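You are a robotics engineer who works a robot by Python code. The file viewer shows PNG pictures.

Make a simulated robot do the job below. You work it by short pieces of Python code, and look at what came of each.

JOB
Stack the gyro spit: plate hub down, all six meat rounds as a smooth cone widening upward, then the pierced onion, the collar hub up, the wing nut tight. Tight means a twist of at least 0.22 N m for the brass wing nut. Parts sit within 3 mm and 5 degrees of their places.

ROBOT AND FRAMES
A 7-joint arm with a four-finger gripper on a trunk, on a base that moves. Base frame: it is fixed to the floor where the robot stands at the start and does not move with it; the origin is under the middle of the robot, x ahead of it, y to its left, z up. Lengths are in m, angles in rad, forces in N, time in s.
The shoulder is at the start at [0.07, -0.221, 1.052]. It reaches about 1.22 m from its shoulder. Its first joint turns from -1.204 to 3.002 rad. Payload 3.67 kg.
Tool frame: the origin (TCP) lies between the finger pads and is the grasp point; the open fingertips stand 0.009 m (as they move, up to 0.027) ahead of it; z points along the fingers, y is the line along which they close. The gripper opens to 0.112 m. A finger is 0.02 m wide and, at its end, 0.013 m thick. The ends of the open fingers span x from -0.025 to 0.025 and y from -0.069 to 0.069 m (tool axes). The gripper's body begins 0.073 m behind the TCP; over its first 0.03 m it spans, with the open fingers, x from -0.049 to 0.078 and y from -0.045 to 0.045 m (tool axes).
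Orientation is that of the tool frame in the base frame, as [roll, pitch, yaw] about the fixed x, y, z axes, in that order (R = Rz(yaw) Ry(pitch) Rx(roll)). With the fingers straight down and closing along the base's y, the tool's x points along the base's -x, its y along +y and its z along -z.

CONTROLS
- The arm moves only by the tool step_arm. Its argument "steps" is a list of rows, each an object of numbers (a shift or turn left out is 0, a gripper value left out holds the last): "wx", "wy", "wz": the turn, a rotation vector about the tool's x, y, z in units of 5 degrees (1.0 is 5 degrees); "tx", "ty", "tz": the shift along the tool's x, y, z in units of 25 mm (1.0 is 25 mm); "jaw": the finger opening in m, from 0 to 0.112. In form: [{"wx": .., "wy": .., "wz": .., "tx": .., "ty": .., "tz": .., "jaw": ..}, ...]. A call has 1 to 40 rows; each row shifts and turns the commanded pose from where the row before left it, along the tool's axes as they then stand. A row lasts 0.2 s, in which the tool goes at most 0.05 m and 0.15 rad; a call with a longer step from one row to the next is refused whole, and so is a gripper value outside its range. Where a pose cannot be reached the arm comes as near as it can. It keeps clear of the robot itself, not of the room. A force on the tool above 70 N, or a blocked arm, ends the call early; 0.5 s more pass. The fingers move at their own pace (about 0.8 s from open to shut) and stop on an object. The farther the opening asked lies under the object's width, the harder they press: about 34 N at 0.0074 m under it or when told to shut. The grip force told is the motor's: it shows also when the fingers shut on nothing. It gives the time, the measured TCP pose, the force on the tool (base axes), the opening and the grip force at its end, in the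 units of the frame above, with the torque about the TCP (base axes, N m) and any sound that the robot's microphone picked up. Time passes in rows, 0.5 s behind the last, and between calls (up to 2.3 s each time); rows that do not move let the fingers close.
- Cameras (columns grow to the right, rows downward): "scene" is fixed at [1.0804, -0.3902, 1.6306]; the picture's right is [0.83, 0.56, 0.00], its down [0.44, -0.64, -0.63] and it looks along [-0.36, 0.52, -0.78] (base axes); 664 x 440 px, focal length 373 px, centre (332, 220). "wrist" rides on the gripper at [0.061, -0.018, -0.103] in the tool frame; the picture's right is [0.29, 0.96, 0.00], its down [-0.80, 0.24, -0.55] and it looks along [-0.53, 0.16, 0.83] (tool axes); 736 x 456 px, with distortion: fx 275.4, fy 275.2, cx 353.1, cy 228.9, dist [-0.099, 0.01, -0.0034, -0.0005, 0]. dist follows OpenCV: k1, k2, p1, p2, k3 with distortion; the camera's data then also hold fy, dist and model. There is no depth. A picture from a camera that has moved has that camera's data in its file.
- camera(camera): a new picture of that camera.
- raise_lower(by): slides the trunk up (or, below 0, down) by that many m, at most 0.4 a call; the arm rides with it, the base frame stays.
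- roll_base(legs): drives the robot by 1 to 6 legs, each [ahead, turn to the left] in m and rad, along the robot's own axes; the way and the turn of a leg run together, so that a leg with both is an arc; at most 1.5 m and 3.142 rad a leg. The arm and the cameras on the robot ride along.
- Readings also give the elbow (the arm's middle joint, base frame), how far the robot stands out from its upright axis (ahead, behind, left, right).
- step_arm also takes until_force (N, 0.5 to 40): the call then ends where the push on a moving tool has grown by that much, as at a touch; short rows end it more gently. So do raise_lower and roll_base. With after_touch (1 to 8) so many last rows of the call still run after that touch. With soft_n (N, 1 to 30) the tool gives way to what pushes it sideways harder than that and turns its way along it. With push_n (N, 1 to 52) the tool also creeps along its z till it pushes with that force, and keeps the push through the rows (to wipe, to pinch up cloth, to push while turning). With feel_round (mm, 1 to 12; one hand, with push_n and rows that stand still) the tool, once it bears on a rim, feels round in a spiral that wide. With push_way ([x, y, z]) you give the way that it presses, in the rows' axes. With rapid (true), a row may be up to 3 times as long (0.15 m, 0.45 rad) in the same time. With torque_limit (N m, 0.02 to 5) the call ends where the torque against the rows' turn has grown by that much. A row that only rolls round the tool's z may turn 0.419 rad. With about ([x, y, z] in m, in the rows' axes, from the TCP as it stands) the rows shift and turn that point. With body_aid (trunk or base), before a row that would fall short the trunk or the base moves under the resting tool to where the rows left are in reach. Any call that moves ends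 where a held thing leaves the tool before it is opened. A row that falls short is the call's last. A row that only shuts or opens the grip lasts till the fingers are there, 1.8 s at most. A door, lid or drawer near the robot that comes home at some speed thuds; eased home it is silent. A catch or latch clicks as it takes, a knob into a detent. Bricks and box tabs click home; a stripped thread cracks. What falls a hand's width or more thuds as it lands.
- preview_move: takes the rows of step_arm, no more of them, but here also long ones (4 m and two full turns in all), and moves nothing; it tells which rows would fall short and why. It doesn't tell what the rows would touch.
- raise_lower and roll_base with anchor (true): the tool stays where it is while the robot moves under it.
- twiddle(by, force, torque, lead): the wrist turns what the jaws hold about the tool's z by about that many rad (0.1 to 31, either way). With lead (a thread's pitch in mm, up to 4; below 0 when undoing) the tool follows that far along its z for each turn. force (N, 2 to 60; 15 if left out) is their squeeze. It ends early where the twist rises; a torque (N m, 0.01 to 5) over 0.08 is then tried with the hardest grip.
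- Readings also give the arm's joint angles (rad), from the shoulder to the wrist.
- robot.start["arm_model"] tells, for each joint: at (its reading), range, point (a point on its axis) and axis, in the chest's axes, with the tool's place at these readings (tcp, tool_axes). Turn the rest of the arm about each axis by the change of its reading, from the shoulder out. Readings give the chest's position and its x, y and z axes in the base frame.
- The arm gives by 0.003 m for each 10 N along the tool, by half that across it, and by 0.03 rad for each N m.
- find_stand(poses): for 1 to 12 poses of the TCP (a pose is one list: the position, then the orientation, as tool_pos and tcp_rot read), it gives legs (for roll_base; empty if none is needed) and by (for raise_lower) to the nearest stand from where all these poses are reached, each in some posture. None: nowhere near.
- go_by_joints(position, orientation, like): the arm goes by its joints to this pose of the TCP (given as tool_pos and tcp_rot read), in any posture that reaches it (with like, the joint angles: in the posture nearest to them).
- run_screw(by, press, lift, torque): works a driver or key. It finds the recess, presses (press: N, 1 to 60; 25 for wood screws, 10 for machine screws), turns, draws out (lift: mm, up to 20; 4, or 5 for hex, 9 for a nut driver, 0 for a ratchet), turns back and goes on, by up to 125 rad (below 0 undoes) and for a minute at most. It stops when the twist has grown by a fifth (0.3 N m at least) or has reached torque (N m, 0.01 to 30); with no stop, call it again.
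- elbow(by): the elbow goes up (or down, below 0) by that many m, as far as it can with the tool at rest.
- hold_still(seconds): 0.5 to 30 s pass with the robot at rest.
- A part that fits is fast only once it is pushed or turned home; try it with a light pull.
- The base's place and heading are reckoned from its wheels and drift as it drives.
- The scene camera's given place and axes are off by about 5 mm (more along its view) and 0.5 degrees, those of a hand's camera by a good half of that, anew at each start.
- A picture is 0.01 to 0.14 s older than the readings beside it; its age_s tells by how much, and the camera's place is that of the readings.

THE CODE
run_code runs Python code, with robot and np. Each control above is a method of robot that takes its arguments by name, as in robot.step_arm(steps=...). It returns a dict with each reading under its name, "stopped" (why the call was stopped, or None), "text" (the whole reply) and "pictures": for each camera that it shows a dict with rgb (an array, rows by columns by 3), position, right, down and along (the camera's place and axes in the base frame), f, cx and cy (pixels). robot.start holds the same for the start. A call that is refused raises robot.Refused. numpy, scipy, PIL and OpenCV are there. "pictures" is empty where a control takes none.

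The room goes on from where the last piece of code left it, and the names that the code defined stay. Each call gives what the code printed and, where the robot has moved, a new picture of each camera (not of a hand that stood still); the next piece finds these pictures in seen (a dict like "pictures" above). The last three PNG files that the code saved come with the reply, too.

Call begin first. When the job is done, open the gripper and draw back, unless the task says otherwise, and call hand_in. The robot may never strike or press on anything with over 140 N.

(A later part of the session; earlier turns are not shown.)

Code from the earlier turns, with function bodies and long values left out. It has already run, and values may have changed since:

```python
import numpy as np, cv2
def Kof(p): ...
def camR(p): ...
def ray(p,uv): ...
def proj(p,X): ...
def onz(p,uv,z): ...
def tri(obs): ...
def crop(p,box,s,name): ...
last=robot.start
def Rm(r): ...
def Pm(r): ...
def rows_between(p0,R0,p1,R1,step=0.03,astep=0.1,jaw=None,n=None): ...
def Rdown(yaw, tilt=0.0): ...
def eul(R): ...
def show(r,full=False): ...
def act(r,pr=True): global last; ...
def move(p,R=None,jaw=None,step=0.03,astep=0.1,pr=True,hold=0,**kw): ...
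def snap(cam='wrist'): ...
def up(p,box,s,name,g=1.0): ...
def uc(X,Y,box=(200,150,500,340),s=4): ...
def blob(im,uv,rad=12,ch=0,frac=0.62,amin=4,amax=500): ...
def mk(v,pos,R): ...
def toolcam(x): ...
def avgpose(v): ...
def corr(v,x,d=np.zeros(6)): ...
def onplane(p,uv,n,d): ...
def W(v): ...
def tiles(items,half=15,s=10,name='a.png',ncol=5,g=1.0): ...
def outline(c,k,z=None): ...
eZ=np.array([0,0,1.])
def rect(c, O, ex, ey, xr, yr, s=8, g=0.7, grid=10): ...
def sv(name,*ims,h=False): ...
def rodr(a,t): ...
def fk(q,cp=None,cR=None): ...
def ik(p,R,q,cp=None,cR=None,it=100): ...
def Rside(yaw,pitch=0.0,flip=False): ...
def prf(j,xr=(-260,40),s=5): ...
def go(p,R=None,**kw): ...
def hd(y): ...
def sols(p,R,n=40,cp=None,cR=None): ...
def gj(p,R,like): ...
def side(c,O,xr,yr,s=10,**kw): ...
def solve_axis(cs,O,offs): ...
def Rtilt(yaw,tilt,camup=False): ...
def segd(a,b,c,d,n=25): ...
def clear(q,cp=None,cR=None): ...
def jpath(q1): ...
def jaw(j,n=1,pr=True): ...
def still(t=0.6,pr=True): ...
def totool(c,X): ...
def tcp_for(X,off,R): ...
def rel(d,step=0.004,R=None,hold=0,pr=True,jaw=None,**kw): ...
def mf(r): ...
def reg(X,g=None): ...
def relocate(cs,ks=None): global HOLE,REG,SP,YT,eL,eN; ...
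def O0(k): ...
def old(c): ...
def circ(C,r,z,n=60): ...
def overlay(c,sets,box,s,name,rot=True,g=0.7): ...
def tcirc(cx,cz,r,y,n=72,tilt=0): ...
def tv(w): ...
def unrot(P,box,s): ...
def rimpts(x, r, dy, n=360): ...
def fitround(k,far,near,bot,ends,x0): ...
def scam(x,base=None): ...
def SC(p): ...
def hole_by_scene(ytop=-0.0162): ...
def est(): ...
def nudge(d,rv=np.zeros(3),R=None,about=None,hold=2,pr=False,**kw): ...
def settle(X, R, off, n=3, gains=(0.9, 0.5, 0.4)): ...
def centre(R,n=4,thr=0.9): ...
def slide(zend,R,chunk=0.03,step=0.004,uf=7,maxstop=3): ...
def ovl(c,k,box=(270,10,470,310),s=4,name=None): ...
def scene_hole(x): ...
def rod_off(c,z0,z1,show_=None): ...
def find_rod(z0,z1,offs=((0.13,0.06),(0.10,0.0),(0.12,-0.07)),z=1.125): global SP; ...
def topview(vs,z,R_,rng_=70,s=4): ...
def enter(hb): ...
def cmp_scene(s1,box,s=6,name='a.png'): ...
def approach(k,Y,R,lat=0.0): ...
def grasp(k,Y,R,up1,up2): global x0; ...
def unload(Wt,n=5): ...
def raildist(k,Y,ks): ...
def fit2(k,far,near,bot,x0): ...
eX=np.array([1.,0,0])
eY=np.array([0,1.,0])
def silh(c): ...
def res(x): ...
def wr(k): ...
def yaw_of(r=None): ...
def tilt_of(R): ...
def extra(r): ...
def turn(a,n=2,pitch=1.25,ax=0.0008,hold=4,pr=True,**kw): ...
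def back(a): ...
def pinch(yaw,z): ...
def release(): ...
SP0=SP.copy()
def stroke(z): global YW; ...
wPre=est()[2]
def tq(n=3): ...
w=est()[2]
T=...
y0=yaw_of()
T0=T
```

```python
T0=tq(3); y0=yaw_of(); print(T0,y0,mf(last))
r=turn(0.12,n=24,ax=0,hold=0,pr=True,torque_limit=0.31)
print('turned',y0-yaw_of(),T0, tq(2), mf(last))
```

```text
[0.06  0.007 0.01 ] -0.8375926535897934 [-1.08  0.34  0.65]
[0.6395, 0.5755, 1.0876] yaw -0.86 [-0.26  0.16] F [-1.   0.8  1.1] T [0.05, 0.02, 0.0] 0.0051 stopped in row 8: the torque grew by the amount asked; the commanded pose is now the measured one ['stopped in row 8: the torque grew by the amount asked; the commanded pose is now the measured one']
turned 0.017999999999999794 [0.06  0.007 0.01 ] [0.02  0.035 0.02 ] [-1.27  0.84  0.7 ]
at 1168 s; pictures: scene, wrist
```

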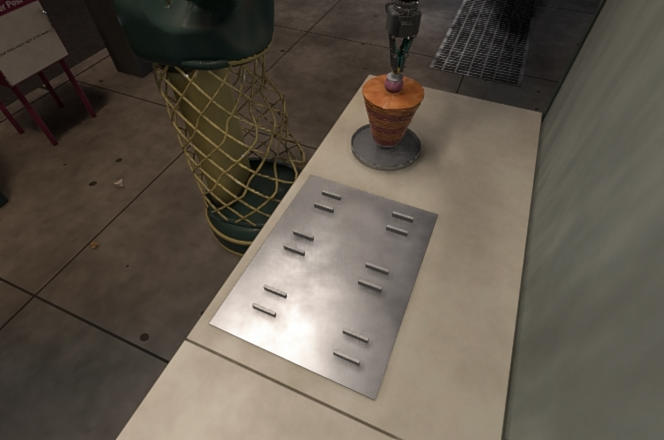

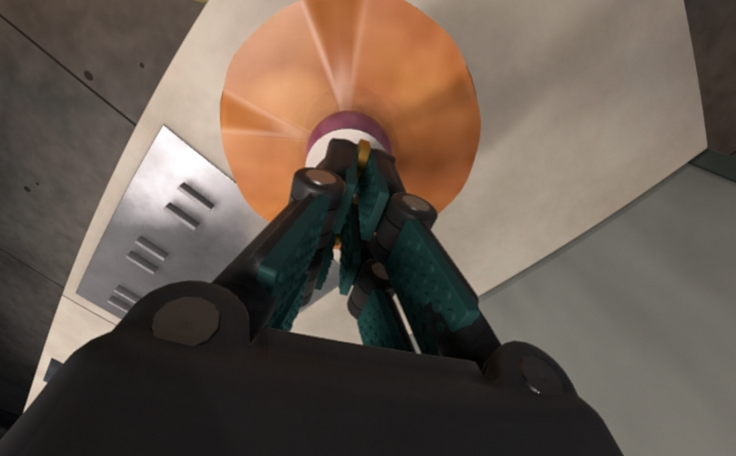

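```python
w=release()
R=Rm(last)
rel([0,0,0.05],R=R,step=0.01,hold=2)
crop(w,(280,80,440,220),5,'a.png')
s=snap('scene'); crop(s,(335,50,445,180),6,'b.png')
```

```text
t 1171.9 pos [0.6405, 0.5765, 1.1406] rot [-3.139, -0.008, 2.287] F [0.7, 0.0, 0.1] T [0.01, 0.01, -0.01] w 0.0802 0.1 stop None
    mean force: [-0.04, 0.29, 0.26]
    joints allow a turn about the tool's z of: [1.92, -5.411]
at 1172 s; pictures: scene, wrist, a.png, b.png
```

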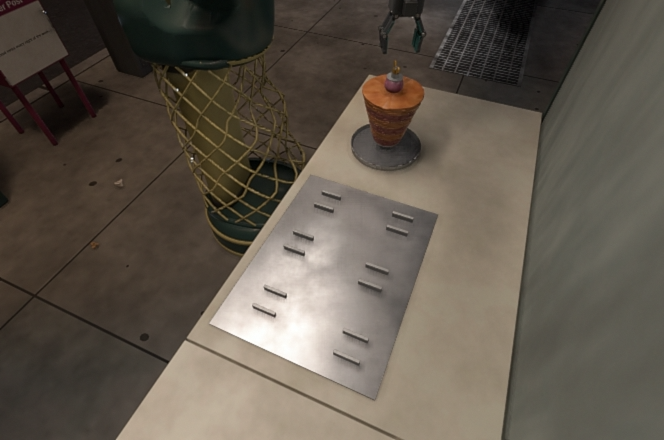

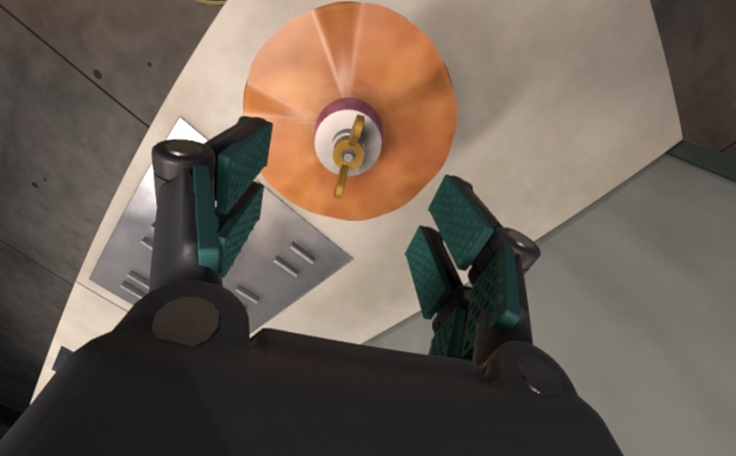

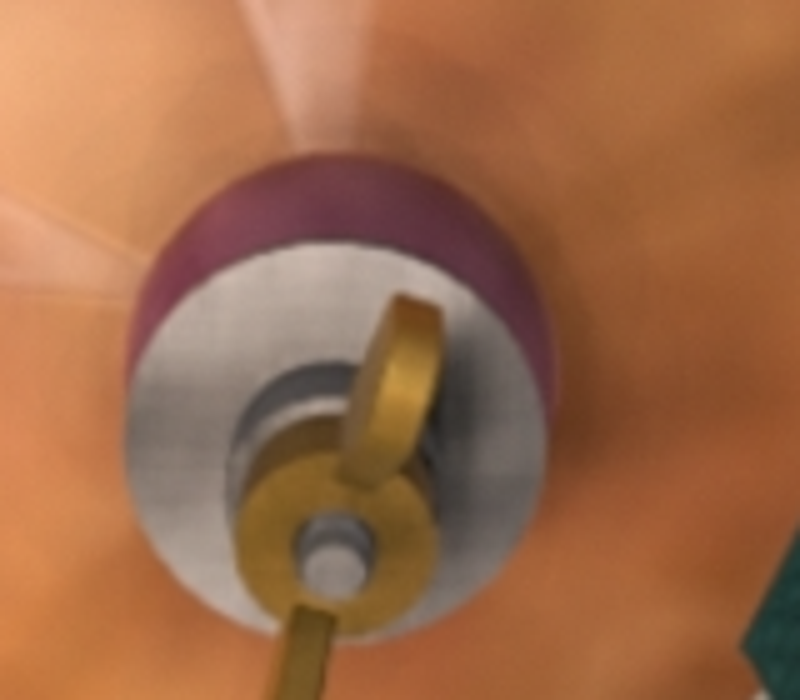

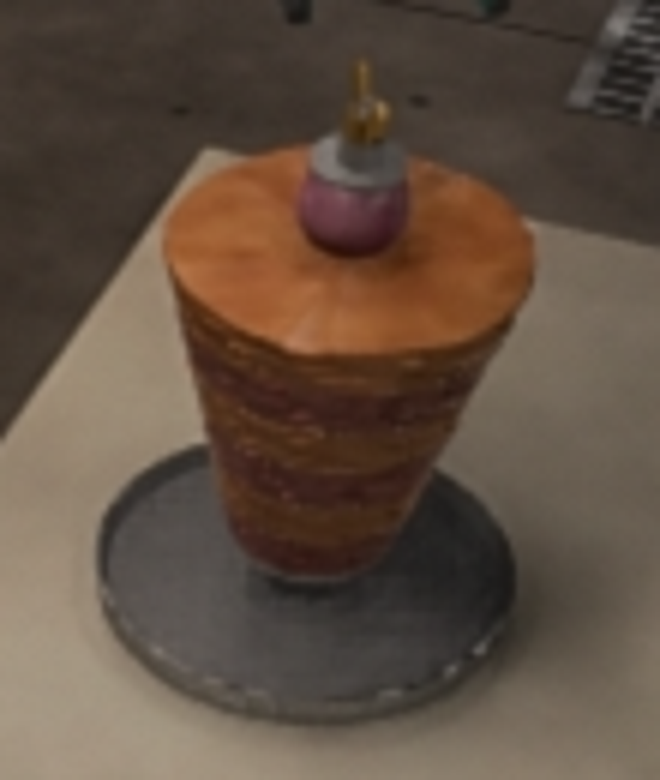

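```python
go([SP0[0],SP0[1],1.19],Rdown(-0.2),step=0.02,astep=0.08,pr=False)
yv=0.35
for yv in (0.35,0.8,1.2):
    P=np.r_[SP0[:2],0]-0.21*hd(yv); P[2]=1.16
    print(yv,P,robot.preview_move(steps=rows_between(Pm(last),Rm(last),P,Rdown(yv,0.8),0.05,0.14)+rows_between(P,Rdown(yv,0.8),P-0.12*eZ,Rdown(yv,0.8),0.05,0.14))['text'])
```

```text
0.35 [0.4419 0.5042 1.16  ] would fall short: row 4, 5, 6, 7, 8, 9, 10 (row 4: joint 1, 4 at its end (1 is at the shoulder); short by 0.01 m and 0.035 rad; the last pose is in reach with the trunk moved by -0.45 m; with body_aid the robot looks for a place from which the rows are in reach)
0.8 [0.4929 0.4256 1.16  ] would fall short: row 5, 6, 7, 8, 9, 10, 11, 12 (row 5: joint 4 at its end (1 is at the shoulder); short by 0.007 m and 0.052 rad; the last pose is in reach with the trunk moved by -0.4 m; with body_aid the robot looks for a place from which the rows are in reach)
1.2 [0.5631 0.3805 1.16  ] would fall short: row 10, 11, 12, 13, 14, 15 (row 10: joint 4 at its end (1 is at the shoulder); short by 0.018 m and 0.14 rad; another posture of the arm reaches the last pose; with body_aid the robot looks for a place from which the rows are in reach)
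at 1174 s; pictures: scene, wrist
```

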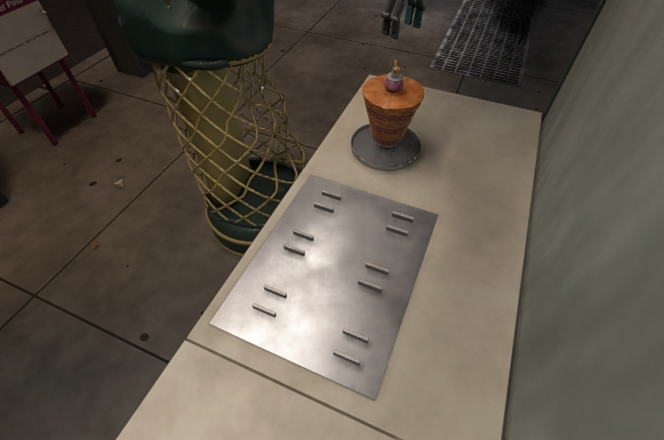

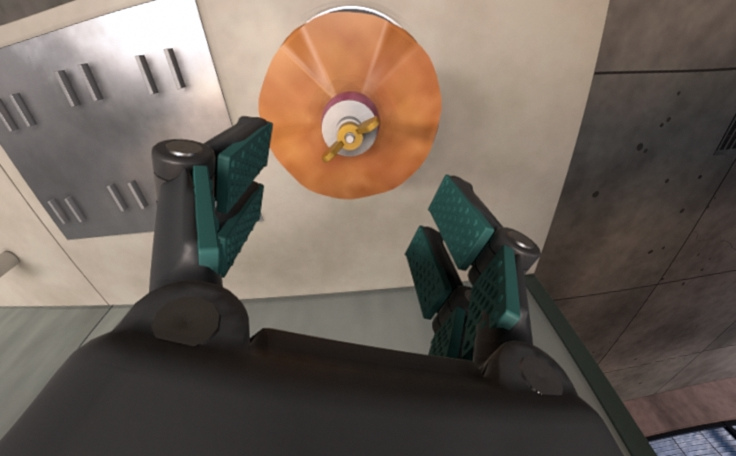

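```python
for yv in (1.5,1.8,2.1):
  for tl in (0.6,0.9):
    P=np.r_[SP0[:2],0]-0.21*hd(yv); P[2]=1.17
    rows=rows_between(Pm(last),Rm(last),P,Rdown(yv),0.05,0.14)+rows_between(P,Rdown(yv),P-0.14*eZ,Rdown(yv,tl),0.05,0.14)
    print(yv,tl,P,robot.preview_move(steps=rows)['text'][:200])
```

```text
1.5 0.6 [0.6243 0.3668 1.17  ] every row is in reach
1.5 0.9 [0.6243 0.3668 1.17  ] every row is in reach
1.8 0.6 [0.6869 0.3717 1.17  ] every row is in reach
1.8 0.9 [0.6869 0.3717 1.17  ] every row is in reach
2.1 0.6 [0.7452 0.395  1.17  ] every row is in reach
2.1 0.9 [0.7452 0.395  1.17  ] every row is in reach
at 1174 s; pictures: scene, wrist
```

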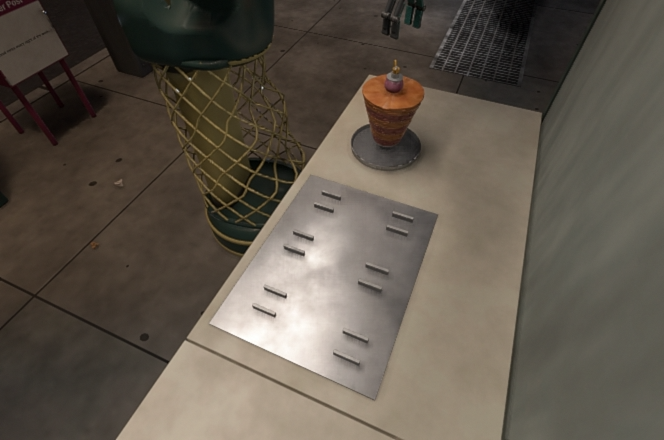

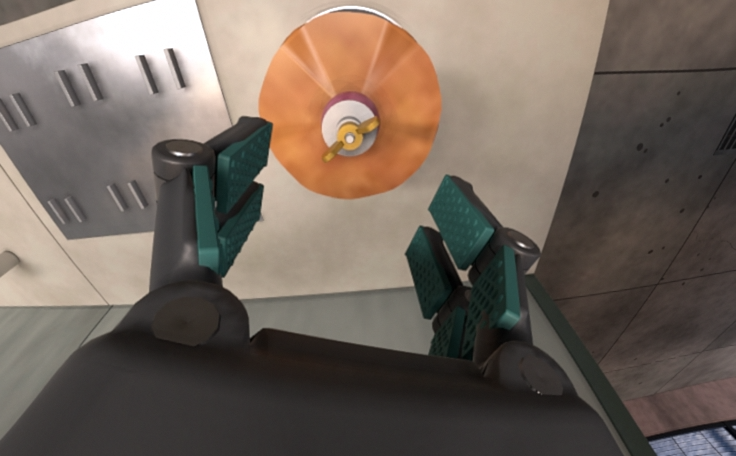

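```python
yv=1.6;P=np.r_[SP0[:2],0]-0.22*hd(yv); P[2]=1.19
go(P,Rdown(yv),step=0.02,astep=0.1,jaw=0.112,pr=False)
go(P-0.16*eZ,Rdown(yv,0.9),step=0.015,astep=0.07,hold=2)
p,Rt,w=est()
sv('a.png',side(w,np.r_[SP0[:2],0],(-130,130),(740,1100),s=3,grid=50))
sv('b.png',side(w,np.r_[SP0[:2],0],(-50,50),(975,1085),s=8,grid=10))
```

```text
t 1181.5 pos [0.6451, 0.3546, 1.0288] rot [3.139, 0.897, -1.546] F [-0.8, 0.4, 0.5] T [0.02, 0.03, 0.0] w 0.1121 0.1 stop None
    mean force: [-0.08, -0.07, -0.05]
    joints allow a turn about the tool's z of: [4.014, -2.094]
   err mm [-0.5 -1.7 -1.2] deg [-0.17  0.09 -0.14]
at 1182 s; pictures: scene, wrist, a.png, b.png
```

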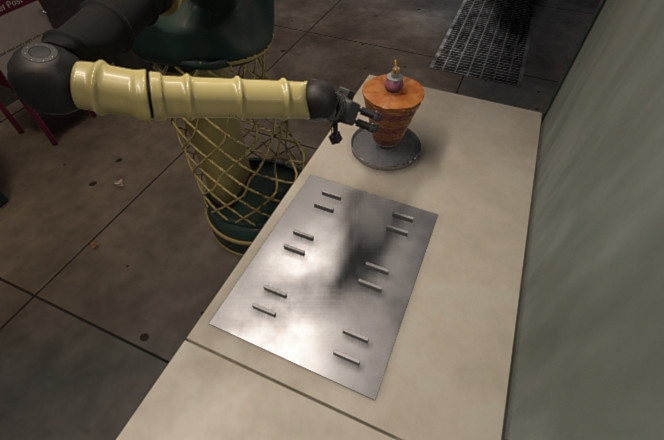

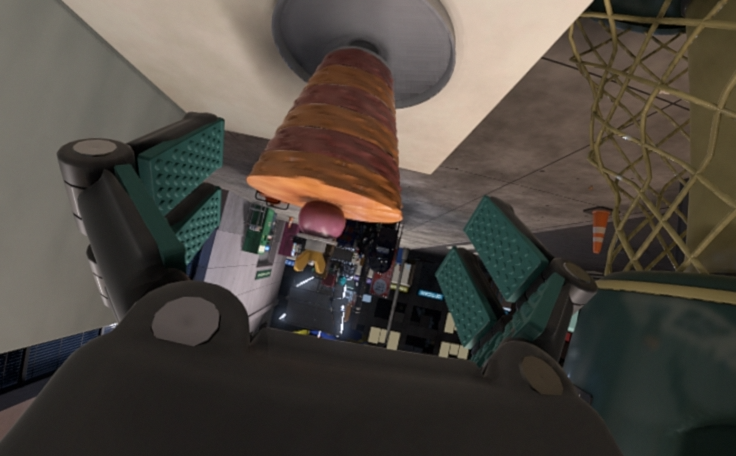

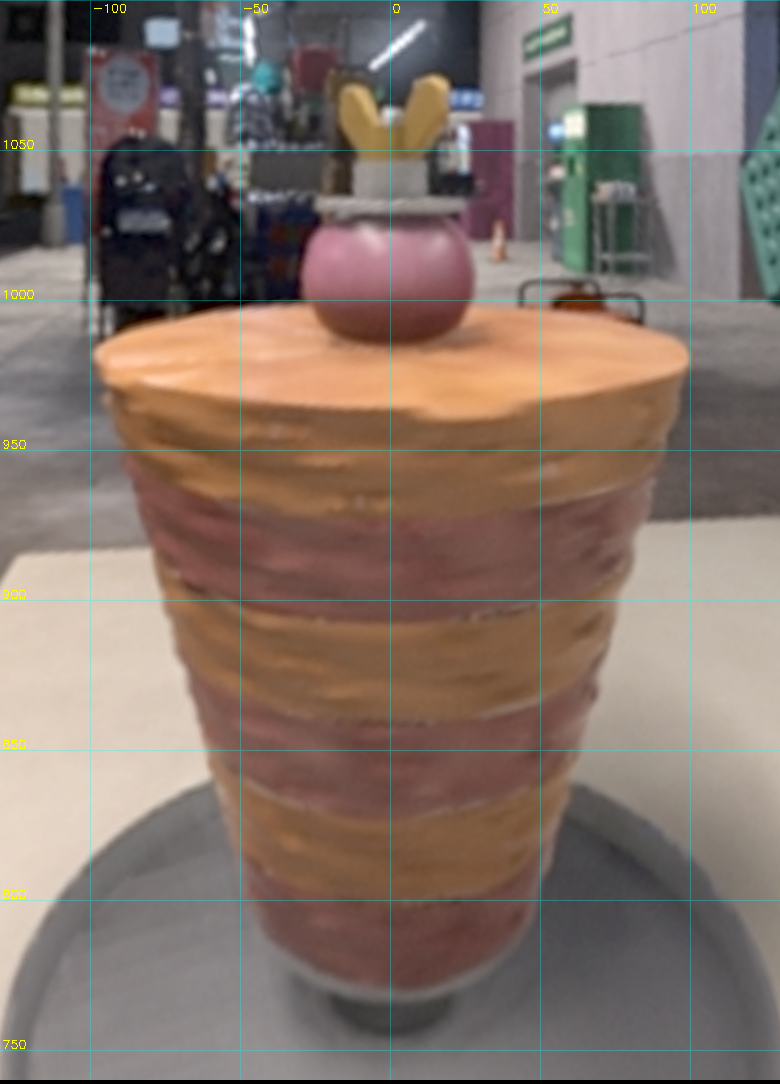

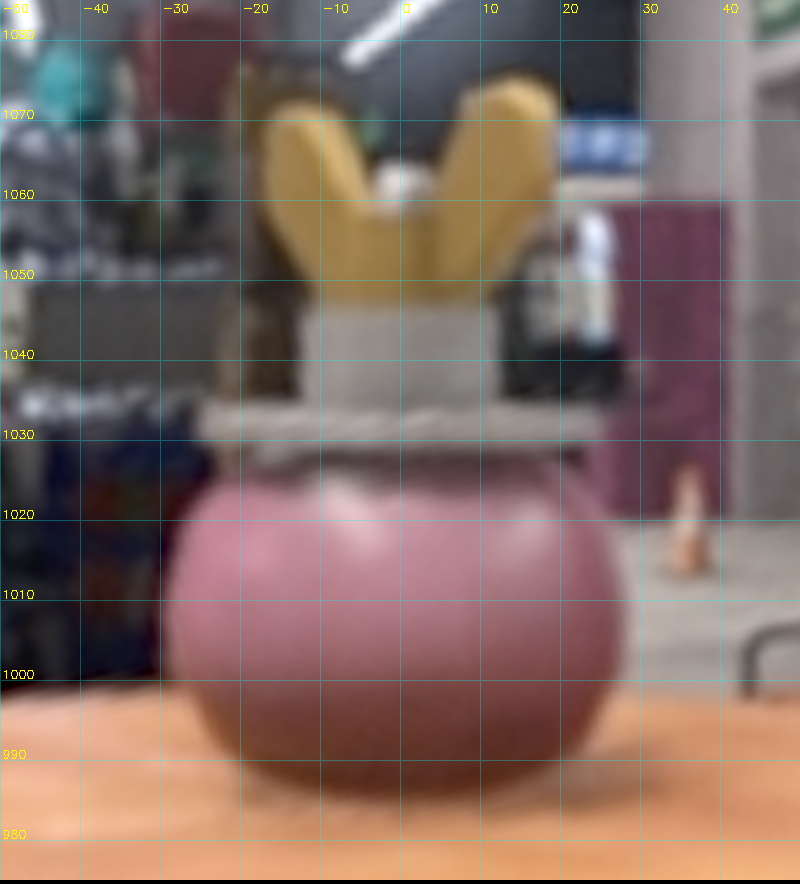

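```python
go(P+np.array([0,-0.05,0.03]),Rdown(yv,0.4),step=0.015,astep=0.07,hold=2)
still(2.0)
```

```text
t 1185.2 pos [0.6464, 0.3062, 1.2199] rot [3.14, 0.407, -1.544] F [0.4, -0.2, 0.2] T [-0.02, -0.02, -0.01] w 0.1121 0.0 stop None
    mean force: [0.03, -0.01, 0.24]
    joints allow a turn about the tool's z of: [3.491, -2.269]
   err mm [ 0.8 -0.1 -0.1] deg [ 0.4  0.1 -0.1]
still F [-0.7, -1.1, 0.8] T [-0.01, -0.03, 0.02] pos [0.6463, 0.3061, 1.2199] w 0.1121
at 1187 s; pictures: scene, wrist
```

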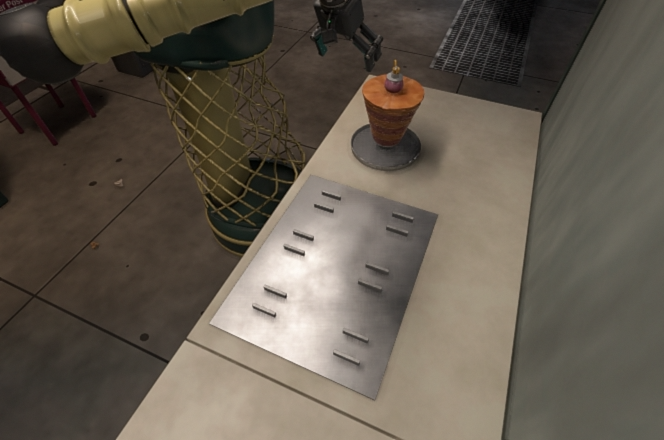

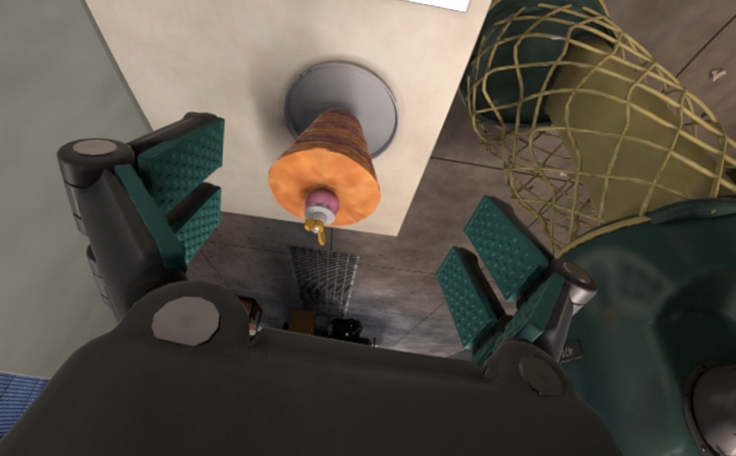

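Request:
hand_in()

```text
Handed in.
```

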